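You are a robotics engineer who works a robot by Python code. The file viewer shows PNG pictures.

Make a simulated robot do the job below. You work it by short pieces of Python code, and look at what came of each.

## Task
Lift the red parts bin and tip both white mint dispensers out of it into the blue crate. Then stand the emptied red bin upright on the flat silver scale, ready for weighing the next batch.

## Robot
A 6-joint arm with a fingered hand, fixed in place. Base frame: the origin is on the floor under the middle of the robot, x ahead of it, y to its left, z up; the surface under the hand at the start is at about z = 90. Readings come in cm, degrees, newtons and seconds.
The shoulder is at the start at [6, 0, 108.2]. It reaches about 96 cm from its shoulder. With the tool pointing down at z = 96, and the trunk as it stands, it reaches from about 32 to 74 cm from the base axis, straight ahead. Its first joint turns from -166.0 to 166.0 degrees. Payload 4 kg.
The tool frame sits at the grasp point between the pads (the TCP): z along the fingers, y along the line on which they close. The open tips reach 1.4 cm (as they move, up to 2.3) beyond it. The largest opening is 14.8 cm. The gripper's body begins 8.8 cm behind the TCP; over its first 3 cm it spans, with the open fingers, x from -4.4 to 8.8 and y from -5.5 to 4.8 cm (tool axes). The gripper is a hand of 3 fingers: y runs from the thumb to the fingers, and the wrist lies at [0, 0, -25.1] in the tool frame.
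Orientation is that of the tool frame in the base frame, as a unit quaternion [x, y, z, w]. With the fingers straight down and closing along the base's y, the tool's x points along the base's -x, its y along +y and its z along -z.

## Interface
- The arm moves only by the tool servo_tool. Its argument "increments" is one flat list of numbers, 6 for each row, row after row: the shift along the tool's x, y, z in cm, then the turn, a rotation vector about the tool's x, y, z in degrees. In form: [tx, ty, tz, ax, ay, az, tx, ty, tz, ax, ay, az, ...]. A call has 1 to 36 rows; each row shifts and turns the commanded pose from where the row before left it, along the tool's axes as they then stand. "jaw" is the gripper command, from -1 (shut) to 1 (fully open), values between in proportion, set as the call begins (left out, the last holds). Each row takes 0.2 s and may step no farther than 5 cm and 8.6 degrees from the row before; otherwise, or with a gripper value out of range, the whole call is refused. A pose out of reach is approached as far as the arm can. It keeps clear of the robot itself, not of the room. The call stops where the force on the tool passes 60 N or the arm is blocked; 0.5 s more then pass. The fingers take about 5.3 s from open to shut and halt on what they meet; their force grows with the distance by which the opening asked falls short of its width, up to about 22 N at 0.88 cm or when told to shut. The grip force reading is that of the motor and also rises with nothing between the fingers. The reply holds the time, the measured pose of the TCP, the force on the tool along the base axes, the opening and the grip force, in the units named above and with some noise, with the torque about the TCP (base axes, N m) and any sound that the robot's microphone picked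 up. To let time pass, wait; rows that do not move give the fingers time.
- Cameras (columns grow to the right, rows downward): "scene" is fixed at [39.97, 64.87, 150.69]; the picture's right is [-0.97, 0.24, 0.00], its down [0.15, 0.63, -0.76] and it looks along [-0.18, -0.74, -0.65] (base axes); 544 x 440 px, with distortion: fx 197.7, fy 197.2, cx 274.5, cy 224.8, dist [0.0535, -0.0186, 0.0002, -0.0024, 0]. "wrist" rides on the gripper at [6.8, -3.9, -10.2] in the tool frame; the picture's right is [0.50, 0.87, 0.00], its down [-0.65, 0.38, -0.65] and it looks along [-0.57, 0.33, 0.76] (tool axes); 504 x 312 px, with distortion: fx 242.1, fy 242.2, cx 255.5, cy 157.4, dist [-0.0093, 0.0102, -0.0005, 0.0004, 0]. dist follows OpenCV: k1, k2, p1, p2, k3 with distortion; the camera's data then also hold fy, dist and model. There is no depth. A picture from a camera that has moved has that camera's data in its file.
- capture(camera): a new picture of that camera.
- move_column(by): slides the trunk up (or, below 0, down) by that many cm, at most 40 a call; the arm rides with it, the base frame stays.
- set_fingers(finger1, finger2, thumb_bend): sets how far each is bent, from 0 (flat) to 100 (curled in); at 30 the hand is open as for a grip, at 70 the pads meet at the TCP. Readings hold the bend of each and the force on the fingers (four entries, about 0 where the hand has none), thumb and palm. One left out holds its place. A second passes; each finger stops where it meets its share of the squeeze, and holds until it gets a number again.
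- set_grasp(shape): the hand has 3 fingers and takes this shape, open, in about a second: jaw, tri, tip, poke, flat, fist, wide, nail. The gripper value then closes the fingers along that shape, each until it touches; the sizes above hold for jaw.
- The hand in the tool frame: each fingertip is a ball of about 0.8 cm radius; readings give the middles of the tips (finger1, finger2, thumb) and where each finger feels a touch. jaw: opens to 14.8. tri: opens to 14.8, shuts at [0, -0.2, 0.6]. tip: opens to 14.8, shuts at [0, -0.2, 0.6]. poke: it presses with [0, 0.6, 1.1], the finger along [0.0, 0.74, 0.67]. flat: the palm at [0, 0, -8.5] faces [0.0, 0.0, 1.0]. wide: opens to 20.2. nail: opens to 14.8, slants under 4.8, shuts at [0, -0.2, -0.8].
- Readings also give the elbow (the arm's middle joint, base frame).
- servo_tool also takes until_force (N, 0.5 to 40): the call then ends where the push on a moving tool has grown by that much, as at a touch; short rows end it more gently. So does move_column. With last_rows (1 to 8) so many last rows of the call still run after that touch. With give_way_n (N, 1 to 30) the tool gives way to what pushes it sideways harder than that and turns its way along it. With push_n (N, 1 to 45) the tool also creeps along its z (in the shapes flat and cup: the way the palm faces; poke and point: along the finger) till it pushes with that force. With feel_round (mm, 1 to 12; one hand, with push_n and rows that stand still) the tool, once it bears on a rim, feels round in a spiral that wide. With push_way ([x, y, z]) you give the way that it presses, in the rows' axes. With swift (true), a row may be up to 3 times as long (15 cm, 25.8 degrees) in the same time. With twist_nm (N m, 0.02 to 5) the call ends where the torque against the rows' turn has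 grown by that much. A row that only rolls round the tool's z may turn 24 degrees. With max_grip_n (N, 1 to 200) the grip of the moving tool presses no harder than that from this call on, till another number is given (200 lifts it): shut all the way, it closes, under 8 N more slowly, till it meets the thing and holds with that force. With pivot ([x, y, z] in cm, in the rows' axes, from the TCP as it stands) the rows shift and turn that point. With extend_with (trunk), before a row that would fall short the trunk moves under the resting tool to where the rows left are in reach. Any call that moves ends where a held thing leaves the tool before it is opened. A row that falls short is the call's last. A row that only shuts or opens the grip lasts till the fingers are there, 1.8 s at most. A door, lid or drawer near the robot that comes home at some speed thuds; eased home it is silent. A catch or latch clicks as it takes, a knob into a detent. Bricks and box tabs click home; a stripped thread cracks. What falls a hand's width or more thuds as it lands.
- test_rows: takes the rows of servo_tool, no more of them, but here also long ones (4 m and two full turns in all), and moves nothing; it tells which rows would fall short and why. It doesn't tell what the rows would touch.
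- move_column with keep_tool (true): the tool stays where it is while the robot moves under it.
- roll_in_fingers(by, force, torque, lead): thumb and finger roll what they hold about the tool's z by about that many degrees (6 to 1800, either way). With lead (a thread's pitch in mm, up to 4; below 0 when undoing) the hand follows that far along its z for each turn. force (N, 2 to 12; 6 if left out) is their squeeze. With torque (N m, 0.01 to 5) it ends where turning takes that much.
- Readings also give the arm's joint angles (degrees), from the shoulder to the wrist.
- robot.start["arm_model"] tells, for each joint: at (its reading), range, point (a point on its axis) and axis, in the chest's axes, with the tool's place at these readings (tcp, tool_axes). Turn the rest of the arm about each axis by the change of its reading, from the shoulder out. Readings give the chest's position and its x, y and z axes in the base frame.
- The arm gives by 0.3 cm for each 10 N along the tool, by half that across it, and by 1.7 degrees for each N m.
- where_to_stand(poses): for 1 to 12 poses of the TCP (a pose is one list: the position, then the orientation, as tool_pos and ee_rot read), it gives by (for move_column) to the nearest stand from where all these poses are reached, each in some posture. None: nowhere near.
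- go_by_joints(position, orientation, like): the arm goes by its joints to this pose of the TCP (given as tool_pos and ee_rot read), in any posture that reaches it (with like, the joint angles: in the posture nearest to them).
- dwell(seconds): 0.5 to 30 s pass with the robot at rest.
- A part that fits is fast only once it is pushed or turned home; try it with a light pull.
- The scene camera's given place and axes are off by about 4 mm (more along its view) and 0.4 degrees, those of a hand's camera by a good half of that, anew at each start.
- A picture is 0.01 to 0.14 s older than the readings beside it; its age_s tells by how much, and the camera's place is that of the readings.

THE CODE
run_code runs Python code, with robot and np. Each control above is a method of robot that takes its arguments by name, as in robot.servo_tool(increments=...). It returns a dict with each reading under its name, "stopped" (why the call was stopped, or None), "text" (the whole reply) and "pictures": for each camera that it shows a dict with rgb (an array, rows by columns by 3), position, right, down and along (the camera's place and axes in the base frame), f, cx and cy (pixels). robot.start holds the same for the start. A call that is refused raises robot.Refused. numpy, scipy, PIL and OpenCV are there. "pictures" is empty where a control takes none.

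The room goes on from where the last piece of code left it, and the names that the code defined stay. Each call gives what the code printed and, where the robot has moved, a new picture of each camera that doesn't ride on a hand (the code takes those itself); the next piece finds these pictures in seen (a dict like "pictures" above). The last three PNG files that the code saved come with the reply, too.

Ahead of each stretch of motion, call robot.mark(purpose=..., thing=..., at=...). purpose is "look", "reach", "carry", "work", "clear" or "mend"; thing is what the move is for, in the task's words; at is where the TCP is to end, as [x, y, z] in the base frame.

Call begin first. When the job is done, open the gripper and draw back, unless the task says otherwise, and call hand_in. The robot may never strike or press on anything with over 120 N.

Request:
begin()

```text
The code runs in /workdir/runs/start0.
t: 0.0
tool_pos: [32.56, 25.96, 138.29]
ee_rot: [0.001, 1.0, 0.001, 0.0]
wrist_force: [-0.3, -0.5, -0.1]
wrist_torque: [0.02, 0.0, -0.02]
width: 14.77
grip_force: 0.0
shape: jaw
bend: [30.0, 30.0, 30.0]
finger forces: [0.0, 0.1, 0.0, 0.0, 0.1, 0.0]
fingertips: [[7.1, 4.14, 0.65], [-7.17, 4.09, 0.62], [-0.06, -8.24, 0.61]]
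joint angles: [-44.0, 10.5, 0.0, 52.7, -69.6, 159.0, -115.5]
elbow: [13.83, 7.72, 146.11]
trunk travel left (down, up): [-51.3, 7.7]
chest position: [0.09, 0.07, 108.19]
chest axes: [[1.0, 0.0, 0.0], [0.0, 1.0, -0.0008], [0.0, 0.0008, 1.0]]
at 0 s; pictures: scene
```

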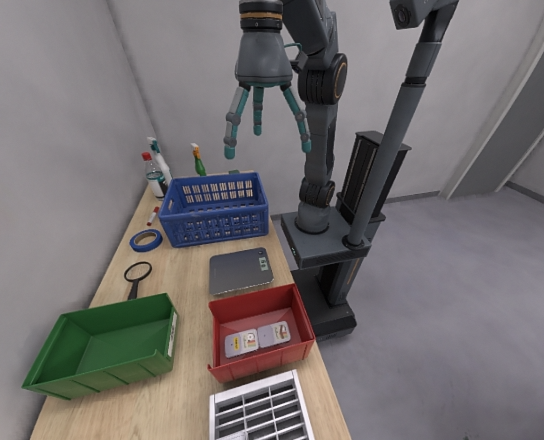

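```python
import numpy as np, cv2
from PIL import Image
print(robot.start.keys())
print(robot.start['arm_model'])
s=robot.capture(camera='scene'); w=robot.capture(camera='wrist')
print(s['text']); print(w['text'])
S0=s['pictures']['scene']; W0=w['pictures']['wrist']
for p in (S0,W0): print({k:v for k,v in p.items() if k!='rgb'})
def up(rgb,name,k=3,box=None):
    im=Image.fromarray(rgb)
    if box: im=im.crop(box)
    im=im.resize((im.width*k,im.height*k),Image.LANCZOS); im.save(name)
up(S0['rgb'],'s.png',3); up(W0['rgb'],'w.png',3)
up(S0['rgb'],'s2.png',6,(140,150,340,400))
```

```text
dict_keys(['stopped', 'text', 't', 'tool_pos', 'ee_rot', 'wrist_force', 'wrist_torque', 'width', 'grip_force', 'shape', 'bend', 'finger forces', 'fingertips', 'joint angles', 'elbow', 'trunk travel left (down, up)', 'chest position', 'chest axes', 'pictures', 'arm_model'])
{'at': [-44.03, 10.51, 0.0, 52.66, -69.56, 158.99, -115.52], 'range': [[-164.0, 164.0], [-84.0, 118.0], [0.0, 0.0], [2.0, 147.0], [-164.0, 164.0], [-164.0, 164.0], [-172.0, 172.0]], 'point': [[6.0, -0.08, -16.55], [6.01, -0.09, 0.05], [7.55, 1.39, 11.62], [13.81, 7.42, 37.93], [18.99, 12.42, 45.79], [32.6, 25.57, 55.37], [32.6, 25.59, 48.37]], 'axis': [[0.0, 0.0008, -1.0], [-0.695, 0.719, 0.0006], [0.0, 0.0, 0.0], [-0.695, 0.719, 0.0006], [0.6416, 0.6198, 0.4518], [0.374, 0.7826, -0.4977], [0.0, 0.0032, -1.0]], 'slides': [False, False, False, False, False, False, False], 'tcp': [32.6, 25.65, 30.31], 'tool_axes': [[-1.0, 0.0012, 0.0], [0.0012, 1.0, 0.0032], [0.0, 0.0032, -1.0]]}
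taken
taken
{'position': array([ 39.97,  64.87, 150.69]), 'right': array([-0.9708,  0.24  ,  0.    ]), 'down': array([ 0.155 ,  0.627 , -0.7634]), 'along': array([-0.1832, -0.7411, -0.6459]), 'f': 197.7, 'cx': 274.5, 'cy': 224.8, 'fy': 197.2, 'dist': array([ 0.0535, -0.0186,  0.0002, -0.0024,  0.    ]), 'model': 'radial', 'age_s': 0.023}
{'position': array([ 25.81,  21.89, 148.63]), 'right': array([-0.4995,  0.8663,  0.0019]), 'down': array([0.656 , 0.3768, 0.6539]), 'along': array([ 0.5658,  0.3279, -0.7566]), 'f': 242.1, 'cx': 255.5, 'cy': 157.4, 'fy': 242.2, 'dist': array([-0.0093,  0.0102, -0.0005,  0.0004,  0.    ]), 'model': 'radial', 'age_s': 0.026}
at 0 s; pictures: s.png, w.png, s2.png
```

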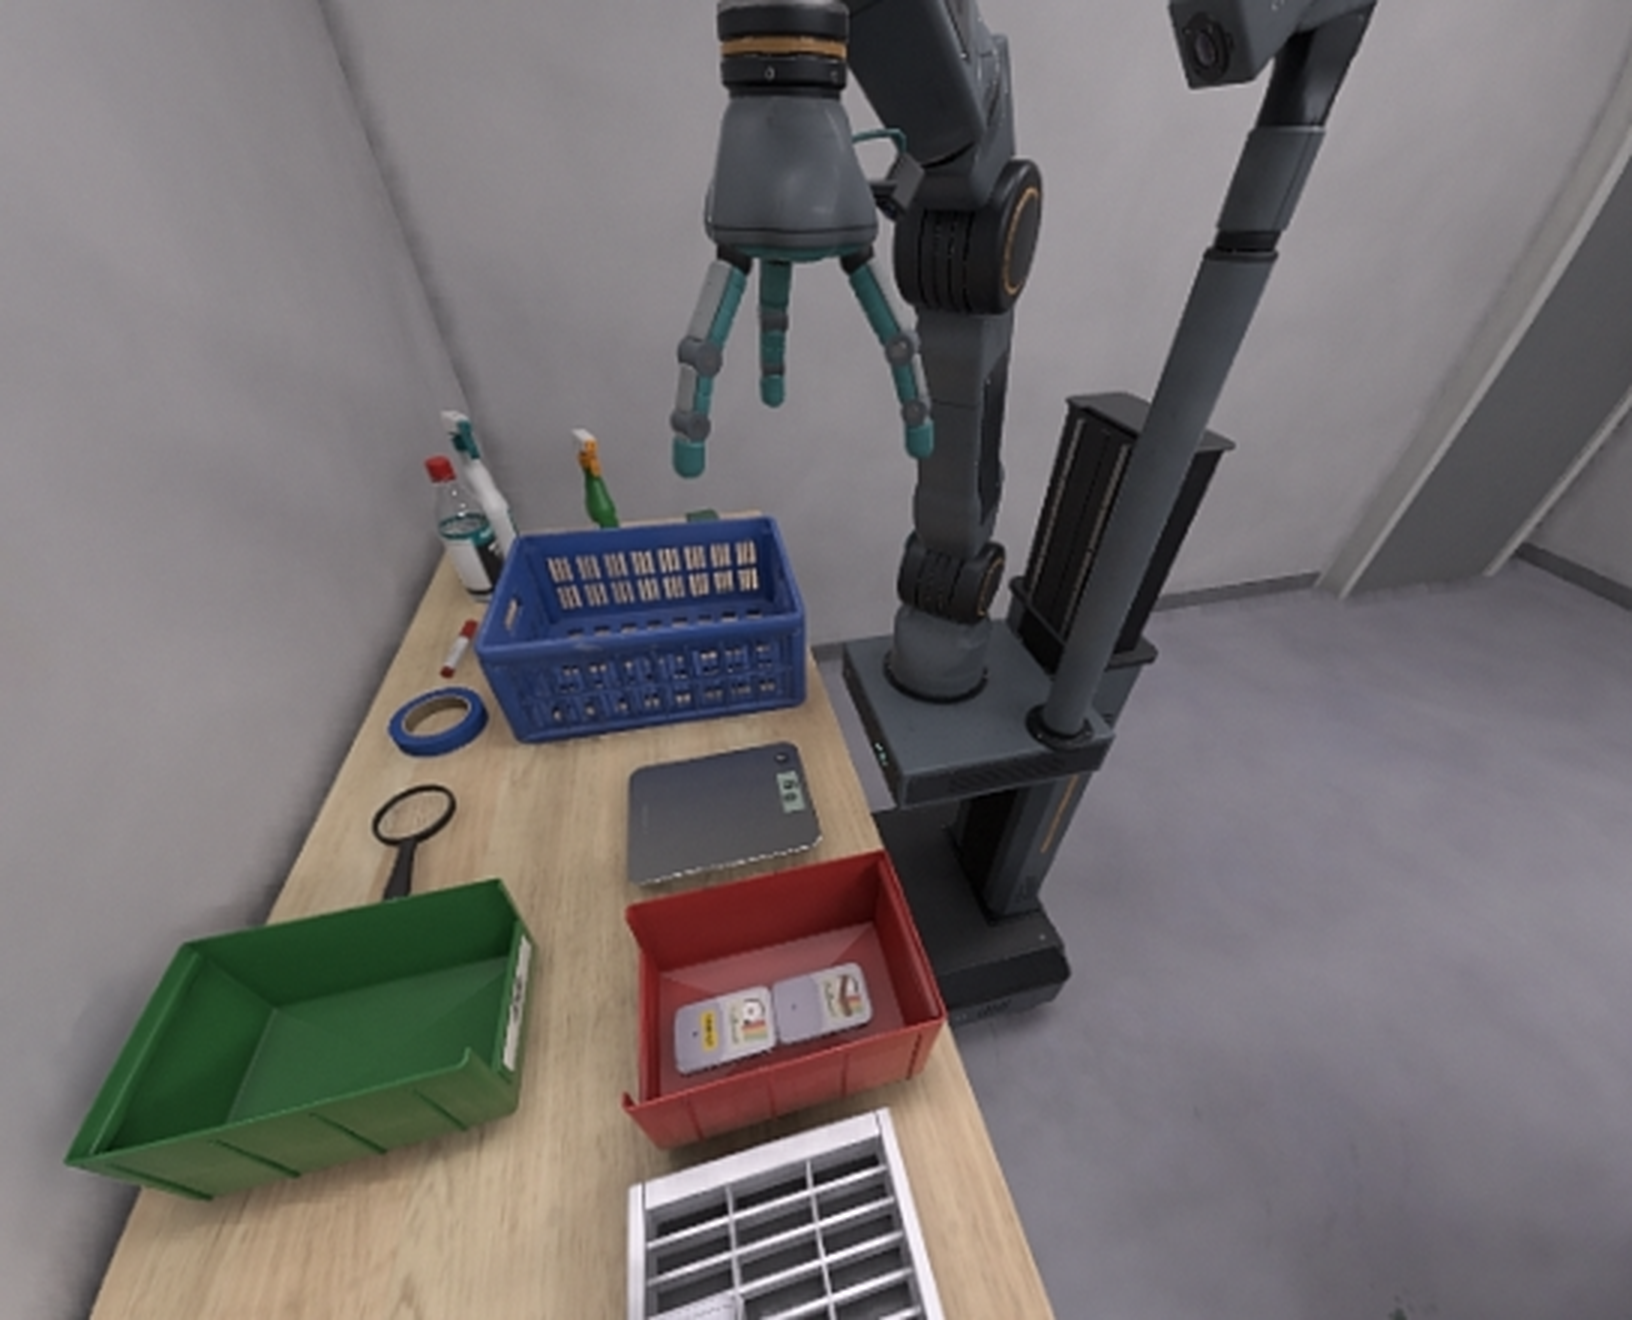

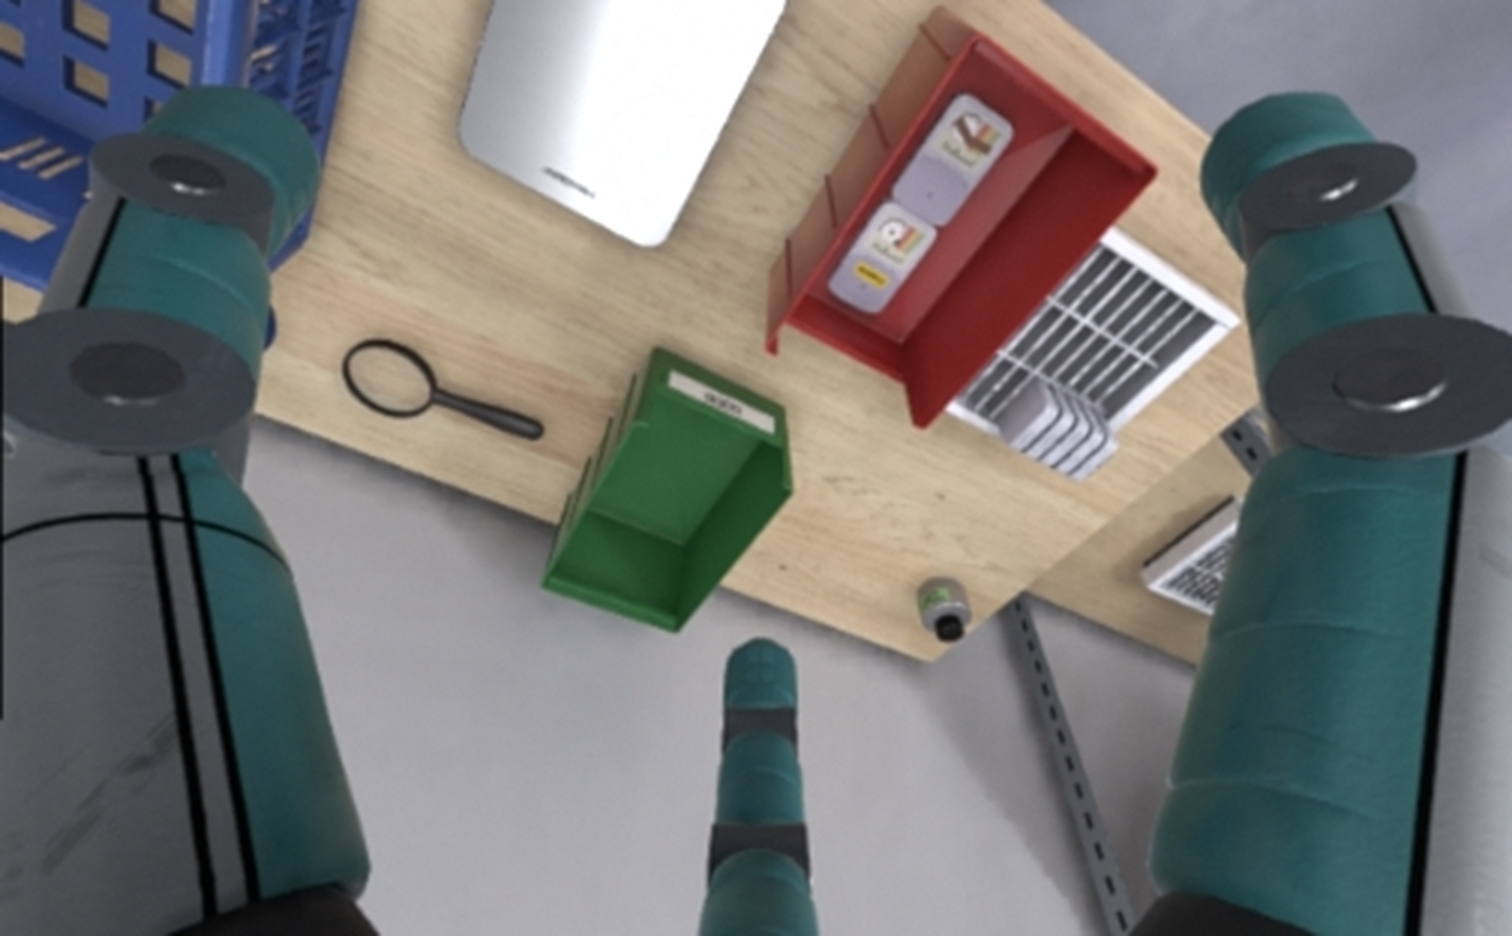

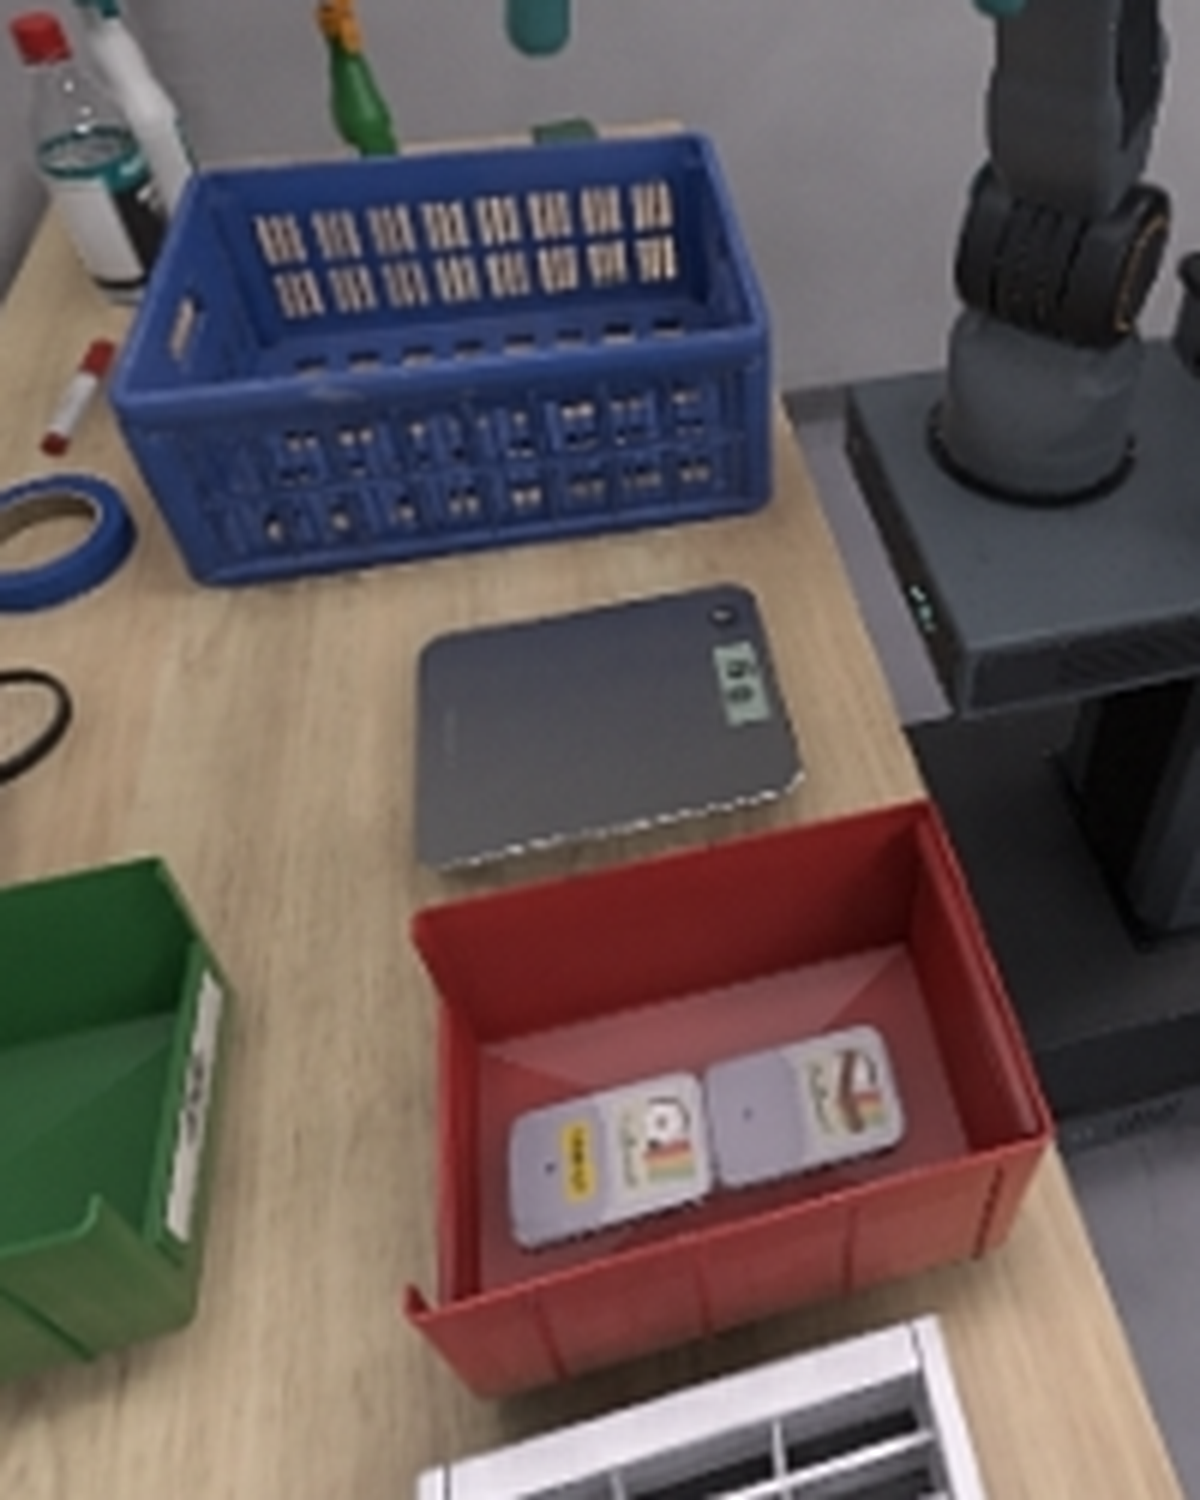

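```python
from PIL import ImageDraw
from scipy.spatial.transform import Rotation as Rot, Slerp
def KD(p): return np.array([[p['f'],0,p['cx']],[0,p.get('fy',p['f']),p['cy']],[0,0,1.]]),np.array(p['dist'],float)
def Rc(p): return np.stack([p['right'],p['down'],p['along']],1)
def ray(p,uv):
    K,D=KD(p); n=cv2.undistortPoints(np.array(uv,float).reshape(1,1,2),K,D).ravel()
    d=Rc(p)@np.array([n[0],n[1],1]); return np.array(p['position'],float),d/np.linalg.norm(d)
def onz(p,uv,z):
    o,d=ray(p,uv); return o+d*(z-o[2])/d[2]
def proj(p,X):
    K,D=KD(p); X=(np.atleast_2d(X)-p['position'])@Rc(p)
    return cv2.projectPoints(X.astype(float),np.zeros(3),np.zeros(3),K,D)[0].reshape(-1,2)
def tri(*obs):
    A=np.zeros((3,3));b=np.zeros(3);rs=[ray(p,uv) for p,uv in obs]
    for o,d in rs:
        M=np.eye(3)-np.outer(d,d);A+=M;b+=M@o
    X=np.linalg.solve(A,b)
    return X.round(2),[round(float(np.linalg.norm(np.cross(X-o,d))),2) for o,d in rs]
def avg(cam,n=6):
    ps=[robot.capture(camera=cam)['pictures'][cam] for i in range(n)]
    p=dict(ps[-1]); p['rgb']=np.mean([q['rgb'].astype(float) for q in ps],0).round().astype(np.uint8)
    for k in('position','right','down','along'): p[k]=np.mean([q[k] for q in ps],0)
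    return p
def zoom(p,box,k,name,pts=None,lines=None,step=10,gamma=1.0):
    rgb=(255*(p['rgb']/255.)**gamma).astype(np.uint8)
    im=Image.fromarray(rgb).crop(box); im=im.resize((im.width*k,im.height*k),Image.BICUBIC); d=ImageDraw.Draw(im)
    f=lambda u,v:((u+.5-box[0])*k,(v+.5-box[1])*k)
    for u in range((box[0]//step+1)*step,box[2],step):
        x=f(u,0)[0]; d.line([x,0,x,8],fill='yellow'); d.text((x+2,8),str(u),fill='yellow')
        for v in range((box[1]//step+1)*step,box[3],step):
            x,y=f(u,v); d.rectangle([x-1,y-1,x,y],fill='yellow')
    for v in range((box[1]//step+1)*step,box[3],step):
        y=f(0,v)[1]; d.line([0,y,8,y],fill='yellow'); d.text((10,y-4),str(v),fill='yellow')
    if pts is not None:
        for u,v in proj(p,np.array(pts,float)):
            x,y=f(u,v); d.ellipse([x-3,y-3,x+3,y+3],outline='cyan')
    for L in (lines or []):
        L=np.array(L,float); L=np.concatenate([np.linspace(a,b,8) for a,b in zip(L[:-1],L[1:])])
        d.line([f(*q) for q in proj(p,L)],fill='cyan')
    im.save(name)
S0=avg('scene');W0=avg('wrist')
zoom(S0,(195,270,330,395),10,'a.png',gamma=.8)
zoom(W0,(245,0,400,150),9,'b.png',gamma=.8)
zoom(S0,(145,160,290,305),9,'c.png',gamma=.8)
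```

```text
at 0 s; pictures: a.png, b.png, c.png
```

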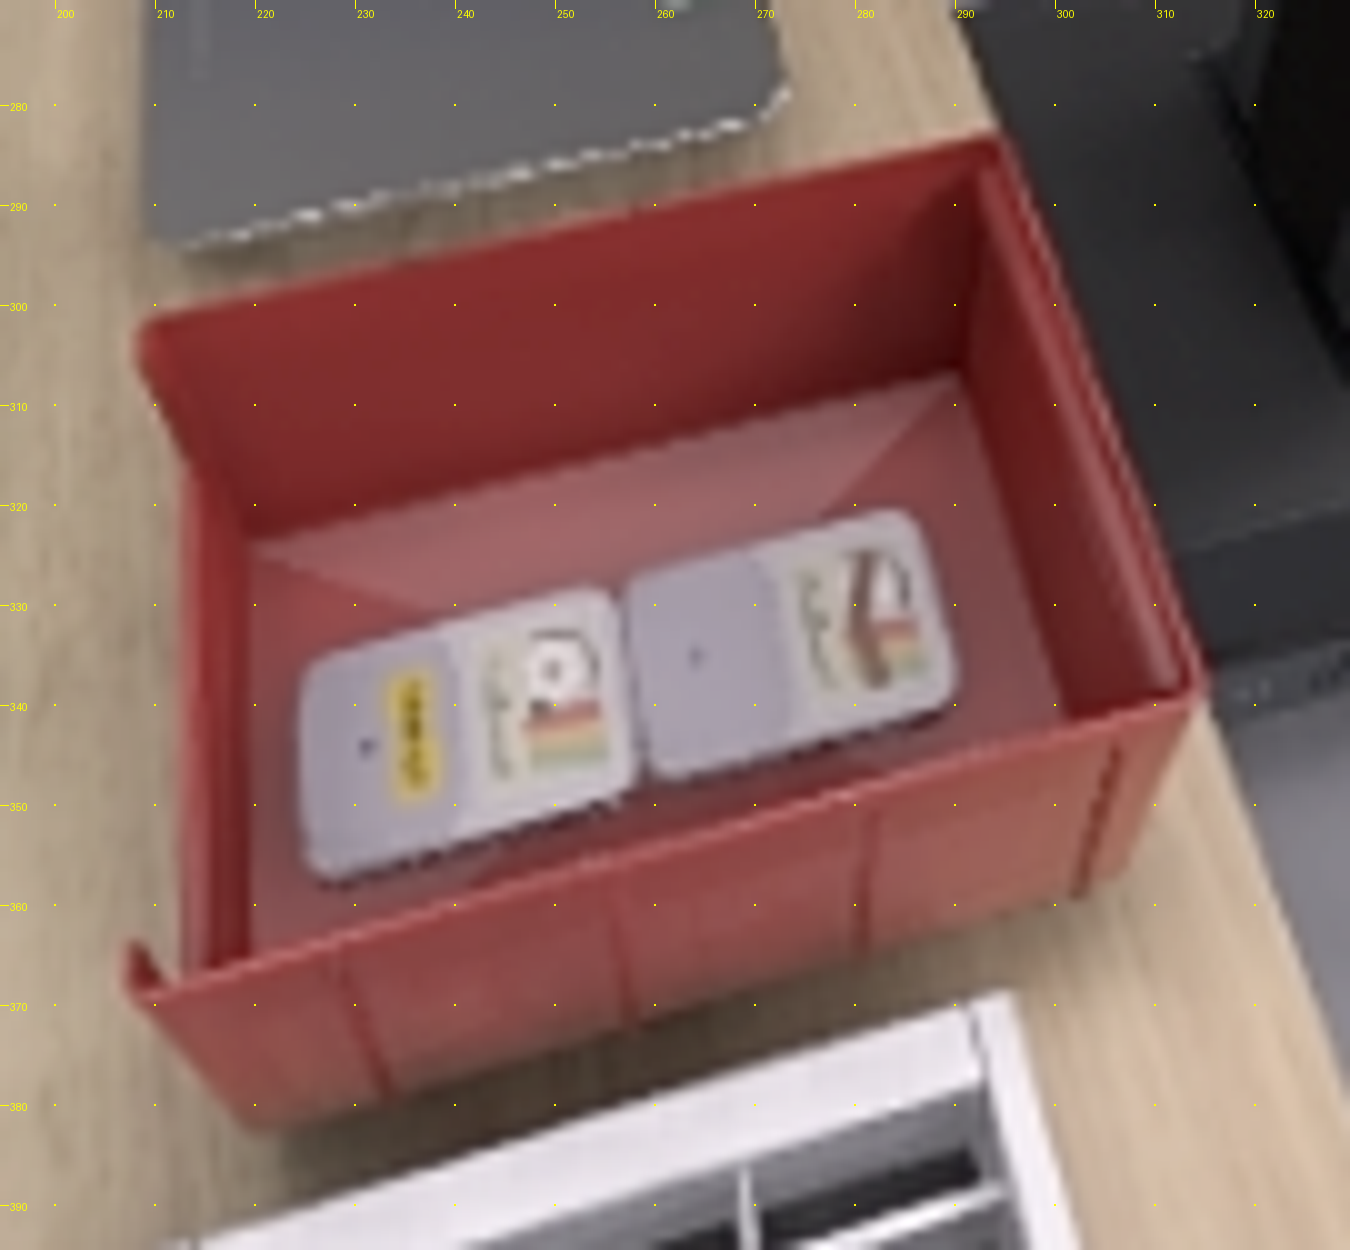

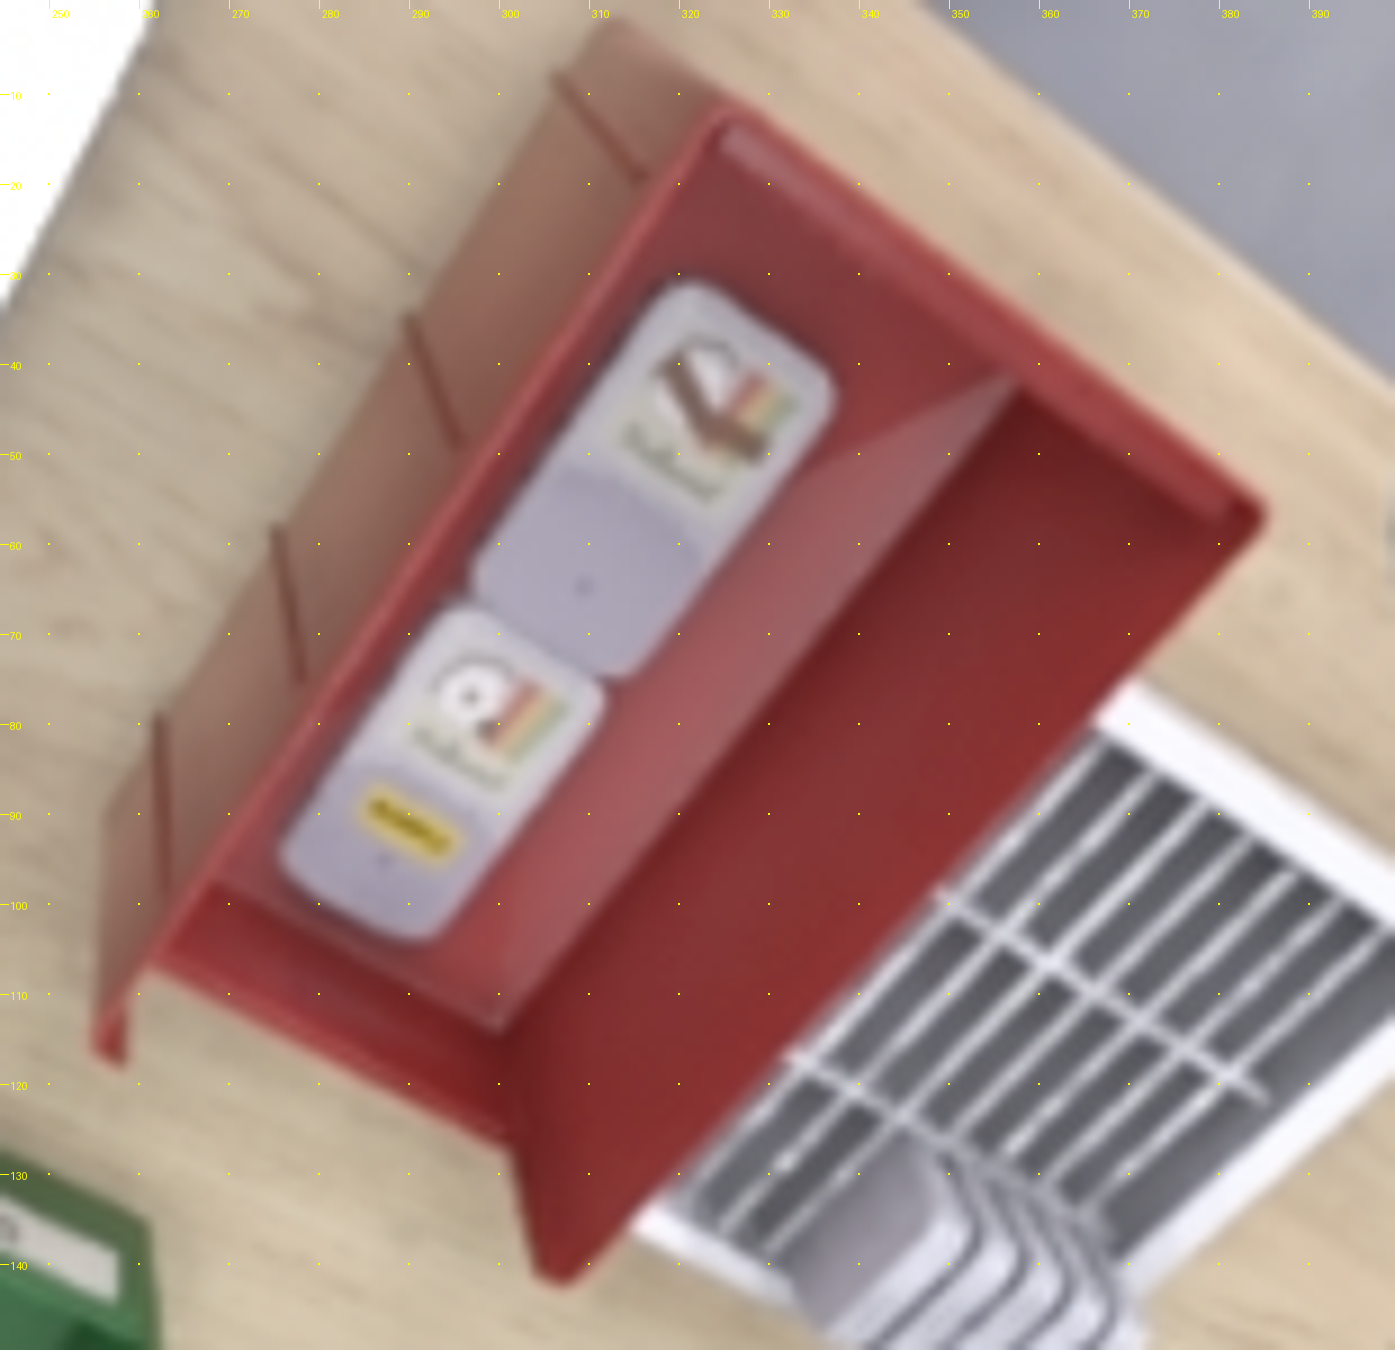

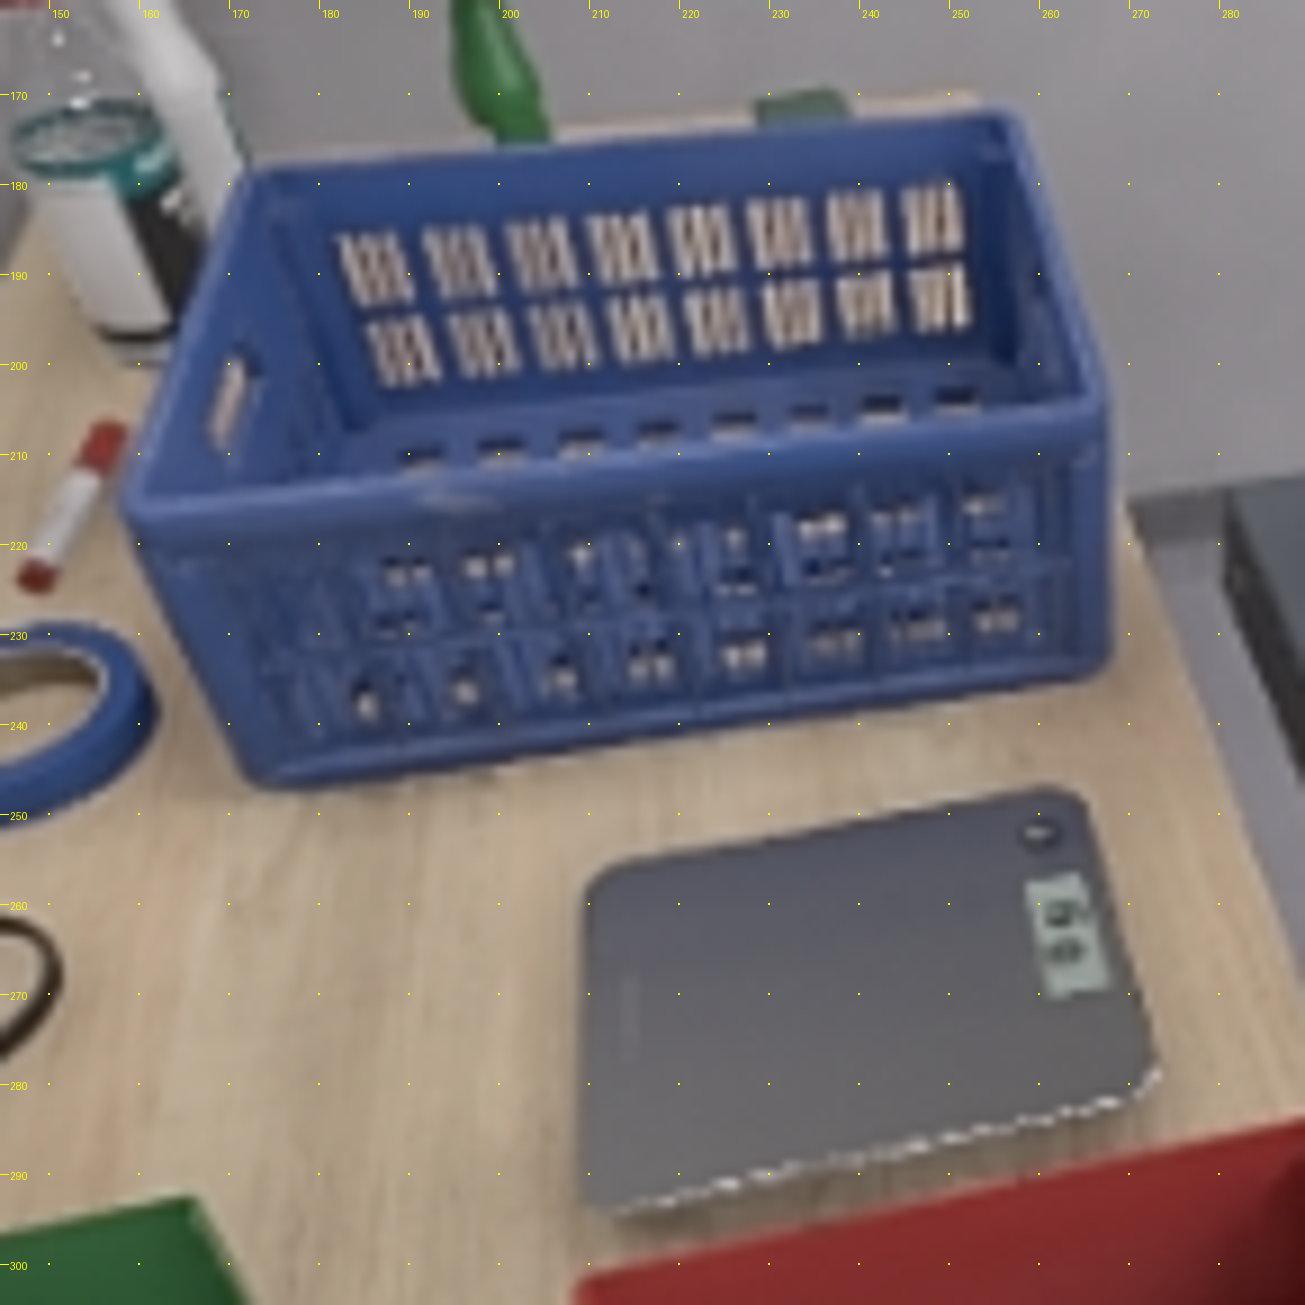

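```python
prs={'rim back -y':((294.3,283.5),(325,10.5)),'rim back +y':((314.5,339),(385,56.5)),
'rim front -y':((209.5,301.5),(255.5,115.5)),'rim front +y':((208.5,369),(307.5,142)),
'mint1 dot':((231.2,344),(287.2,95)),'mint2 dot':((264.2,335),(309.4,64.6)),'mint1 ring':((249.8,336.5),(297,76.8)),
'floor back -y':((290.5,306.7),(313.5,3)),
'green front -y':((165.5,292.8),(218.5,116.5))}
for k,(a,b) in prs.items(): print(k,tri((S0,a),(W0,b)))
for z in(90,90.5):
  print(z)
  for k,a in {'floor back -y':(290.5,306.7),'floor front -y':(219.5,323.7),'bot front +y':(220,383),'bot back +y':(307,356.5),'crate bot':(172,247.5),'crate bot2':(268,234.5)}.items(): print(k,onz(S0,a,z).round(1))
  for k,a in {'floor back +y':(357.5,41),'floor front +y':(300,114),'bot back -y':(312,1),'bot front -y':(256,90)}.items(): print(k,onz(W0,a,z).round(1))
for z in (91,92,93):
  print('scale',z,[onz(S0,a,z).round(1) for a in [(209.5,256),(264.5,246),(274,281),(208.5,295.5)]],[onz(W0,a,z).round(1) for a in [(150,49),(219,85),(262,0),(164,0)]])
for z in (102,104,106):
  print('crate',z,[onz(S0,a,z).round(1) for a in [(158,216),(268,204),(257.5,171.5),(171.5,178)]])
zoom(W0,(0,0,270,160),5,'b.png',gamma=.8)
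zoom(S0,(10,240,200,410),7,'c.png',gamma=.8)
```

```text
rim back -y (array([ 26.93,  35.69, 102.73]), [0.17, 0.17])
rim back +y (array([ 27.05,  50.06, 102.91]), [0.14, 0.14])
rim front -y (array([ 49.55,  35.62, 103.14]), [0.07, 0.07])
rim front +y (array([ 49.65,  49.92, 103.  ]), [0.01, 0.01])
mint1 dot (array([45.99, 42.69, 92.66]), [0.13, 0.13])
mint2 dot (array([37.2 , 42.74, 92.76]), [0.13, 0.13])
mint1 ring (array([41.02, 42.07, 92.54]), [0.14, 0.14])
floor back -y (array([27.44, 36.24, 91.22]), [0.3, 0.3])
green front -y (array([59.16, 29.08, 99.52]), [2.83, 2.83])
90
floor back -y [27.5 35.6 90. ]
floor front -y [49.4 35.4 90. ]
bot front +y [49.6 49.4 90. ]
bot back +y [27.3 49.4 90. ]
crate bot [67.3 -0.8 90. ]
crate bot2 [27.2  1.1 90. ]
floor back +y [28.  49.9 90. ]
floor front +y [49.7 50.1 90. ]
bot back -y [27.1 36.1 90. ]
bot front -y [49.7 35.9 90. ]
90.5
floor back -y [27.6 35.8 90.5]
floor front -y [49.3 35.6 90.5]
bot front +y [49.5 49.5 90.5]
bot back +y [27.4 49.5 90.5]
crate bot [67.  -0.3 90.5]
crate bot2 [27.3  1.6 90.5]
floor back +y [28.  49.7 90.5]
floor front +y [49.5 49.8 90.5]
bot back -y [27.1 36.  90.5]
bot front -y [49.5 35.8 90.5]
scale 91 [array([52.2,  8.7, 91. ]), array([30.3,  8.6, 91. ]), array([30.5, 25.9, 91. ]), array([52.4, 25.9, 91. ])] [array([52.7,  9.9, 91. ]), array([52.7, 27. , 91. ]), array([31.9, 27.1, 91. ]), array([41.8,  9.9, 91. ])]
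scale 92 [array([52. ,  9.6, 92. ]), array([30.5,  9.6, 92. ]), array([30.7, 26.5, 92. ]), array([52.2, 26.5, 92. ])] [array([52.2, 10.1, 92. ]), array([52.3, 26.9, 92. ]), array([31.8, 27. , 92. ]), array([41.5, 10.1, 92. ])]
scale 93 [array([51.8, 10.6, 93. ]), array([30.7, 10.5, 93. ]), array([30.8, 27.2, 93. ]), array([52. , 27.2, 93. ])] [array([51.8, 10.3, 93. ]), array([51.8, 26.8, 93. ]), array([31.7, 26.9, 93. ]), array([41.2, 10.3, 93. ])]
crate 102 [array([ 69.5,  -7.3, 102. ]), array([ 25.5,  -5.3, 102. ]), array([ 24.3, -38. , 102. ]), array([ 68.8, -40.3, 102. ])]
crate 104 [array([ 68.2,  -4.3, 104. ]), array([ 26.1,  -2.4, 104. ]), array([ 24.9, -33.7, 104. ]), array([ 67.6, -36. , 104. ])]
crate 106 [array([ 67. ,  -1.3, 106. ]), array([ 26.7,   0.5, 106. ]), array([ 25.6, -29.5, 106. ]), array([ 66.4, -31.6, 106. ])]
at 0 s; pictures: b.png, c.png
```

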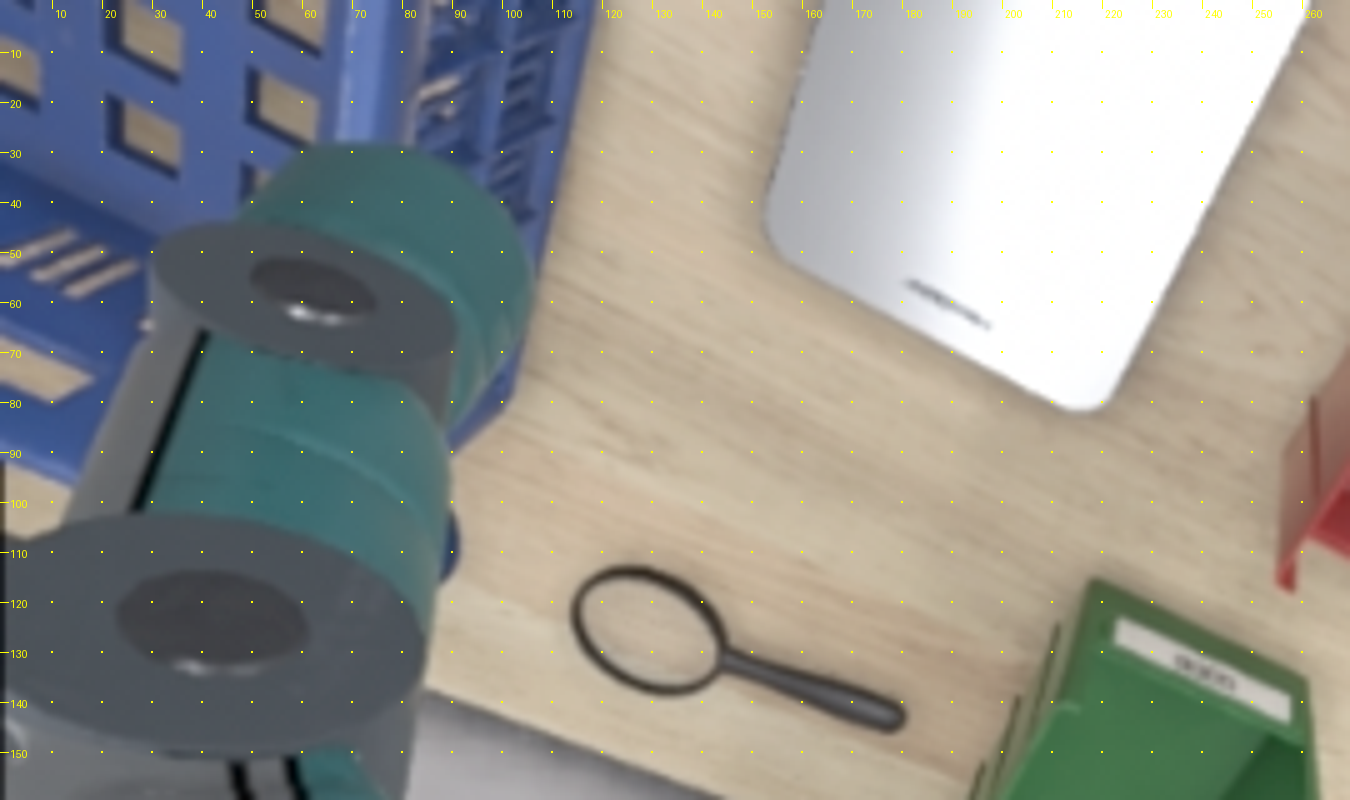

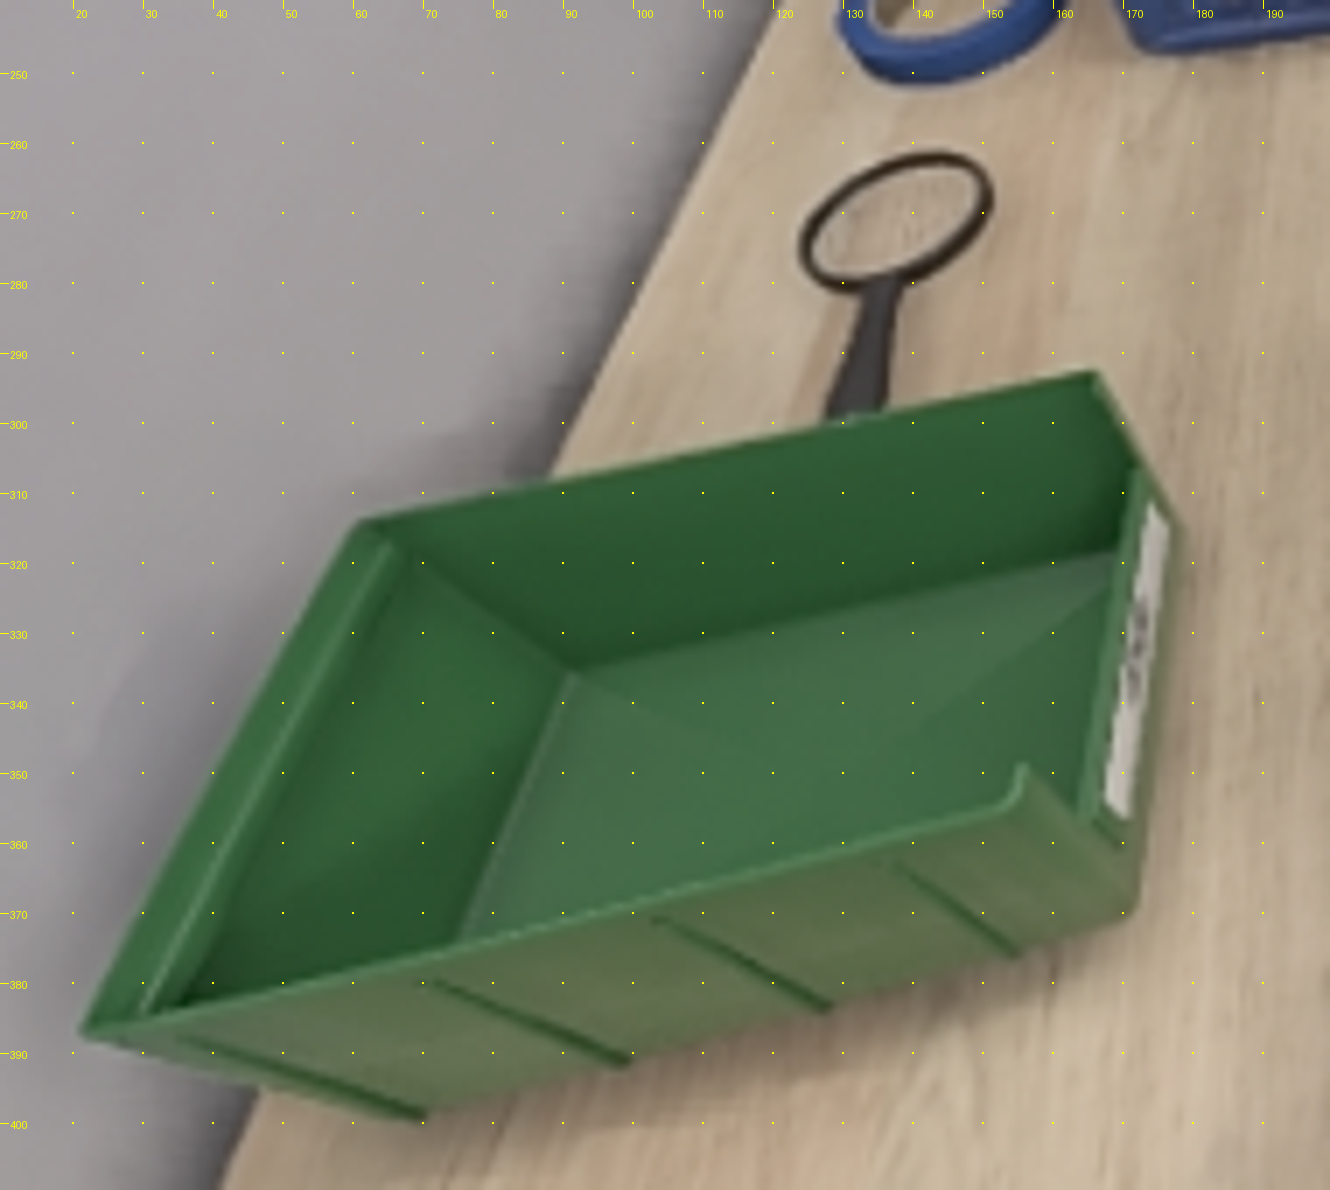

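```python
st=robot.start
P0=np.array(st['tool_pos']);R0=Rot.from_quat(st['ee_rot']).as_matrix()
tips=[P0+R0@np.array(t) for t in st['fingertips']]
zoom(S0,(210,0,350,170),8,'a.png',pts=tips,gamma=.7)
zoom(S0,(240,0,480,350),4,'b.png',gamma=.6,step=20)
zoom(S0,(240,235,290,290),20,'c.png',gamma=.8)
print(proj(S0,tips),proj(W0,tips))
```

```text
[[305.44631462 148.83815439]
 [227.00880115 155.38371749]
 [255.76902639 132.1983426 ]] [[418.31081495  60.96842081]
 [256.53054671 222.20036226]
 [ 98.01252552  61.19704666]]
at 0 s; pictures: a.png, b.png, c.png
```

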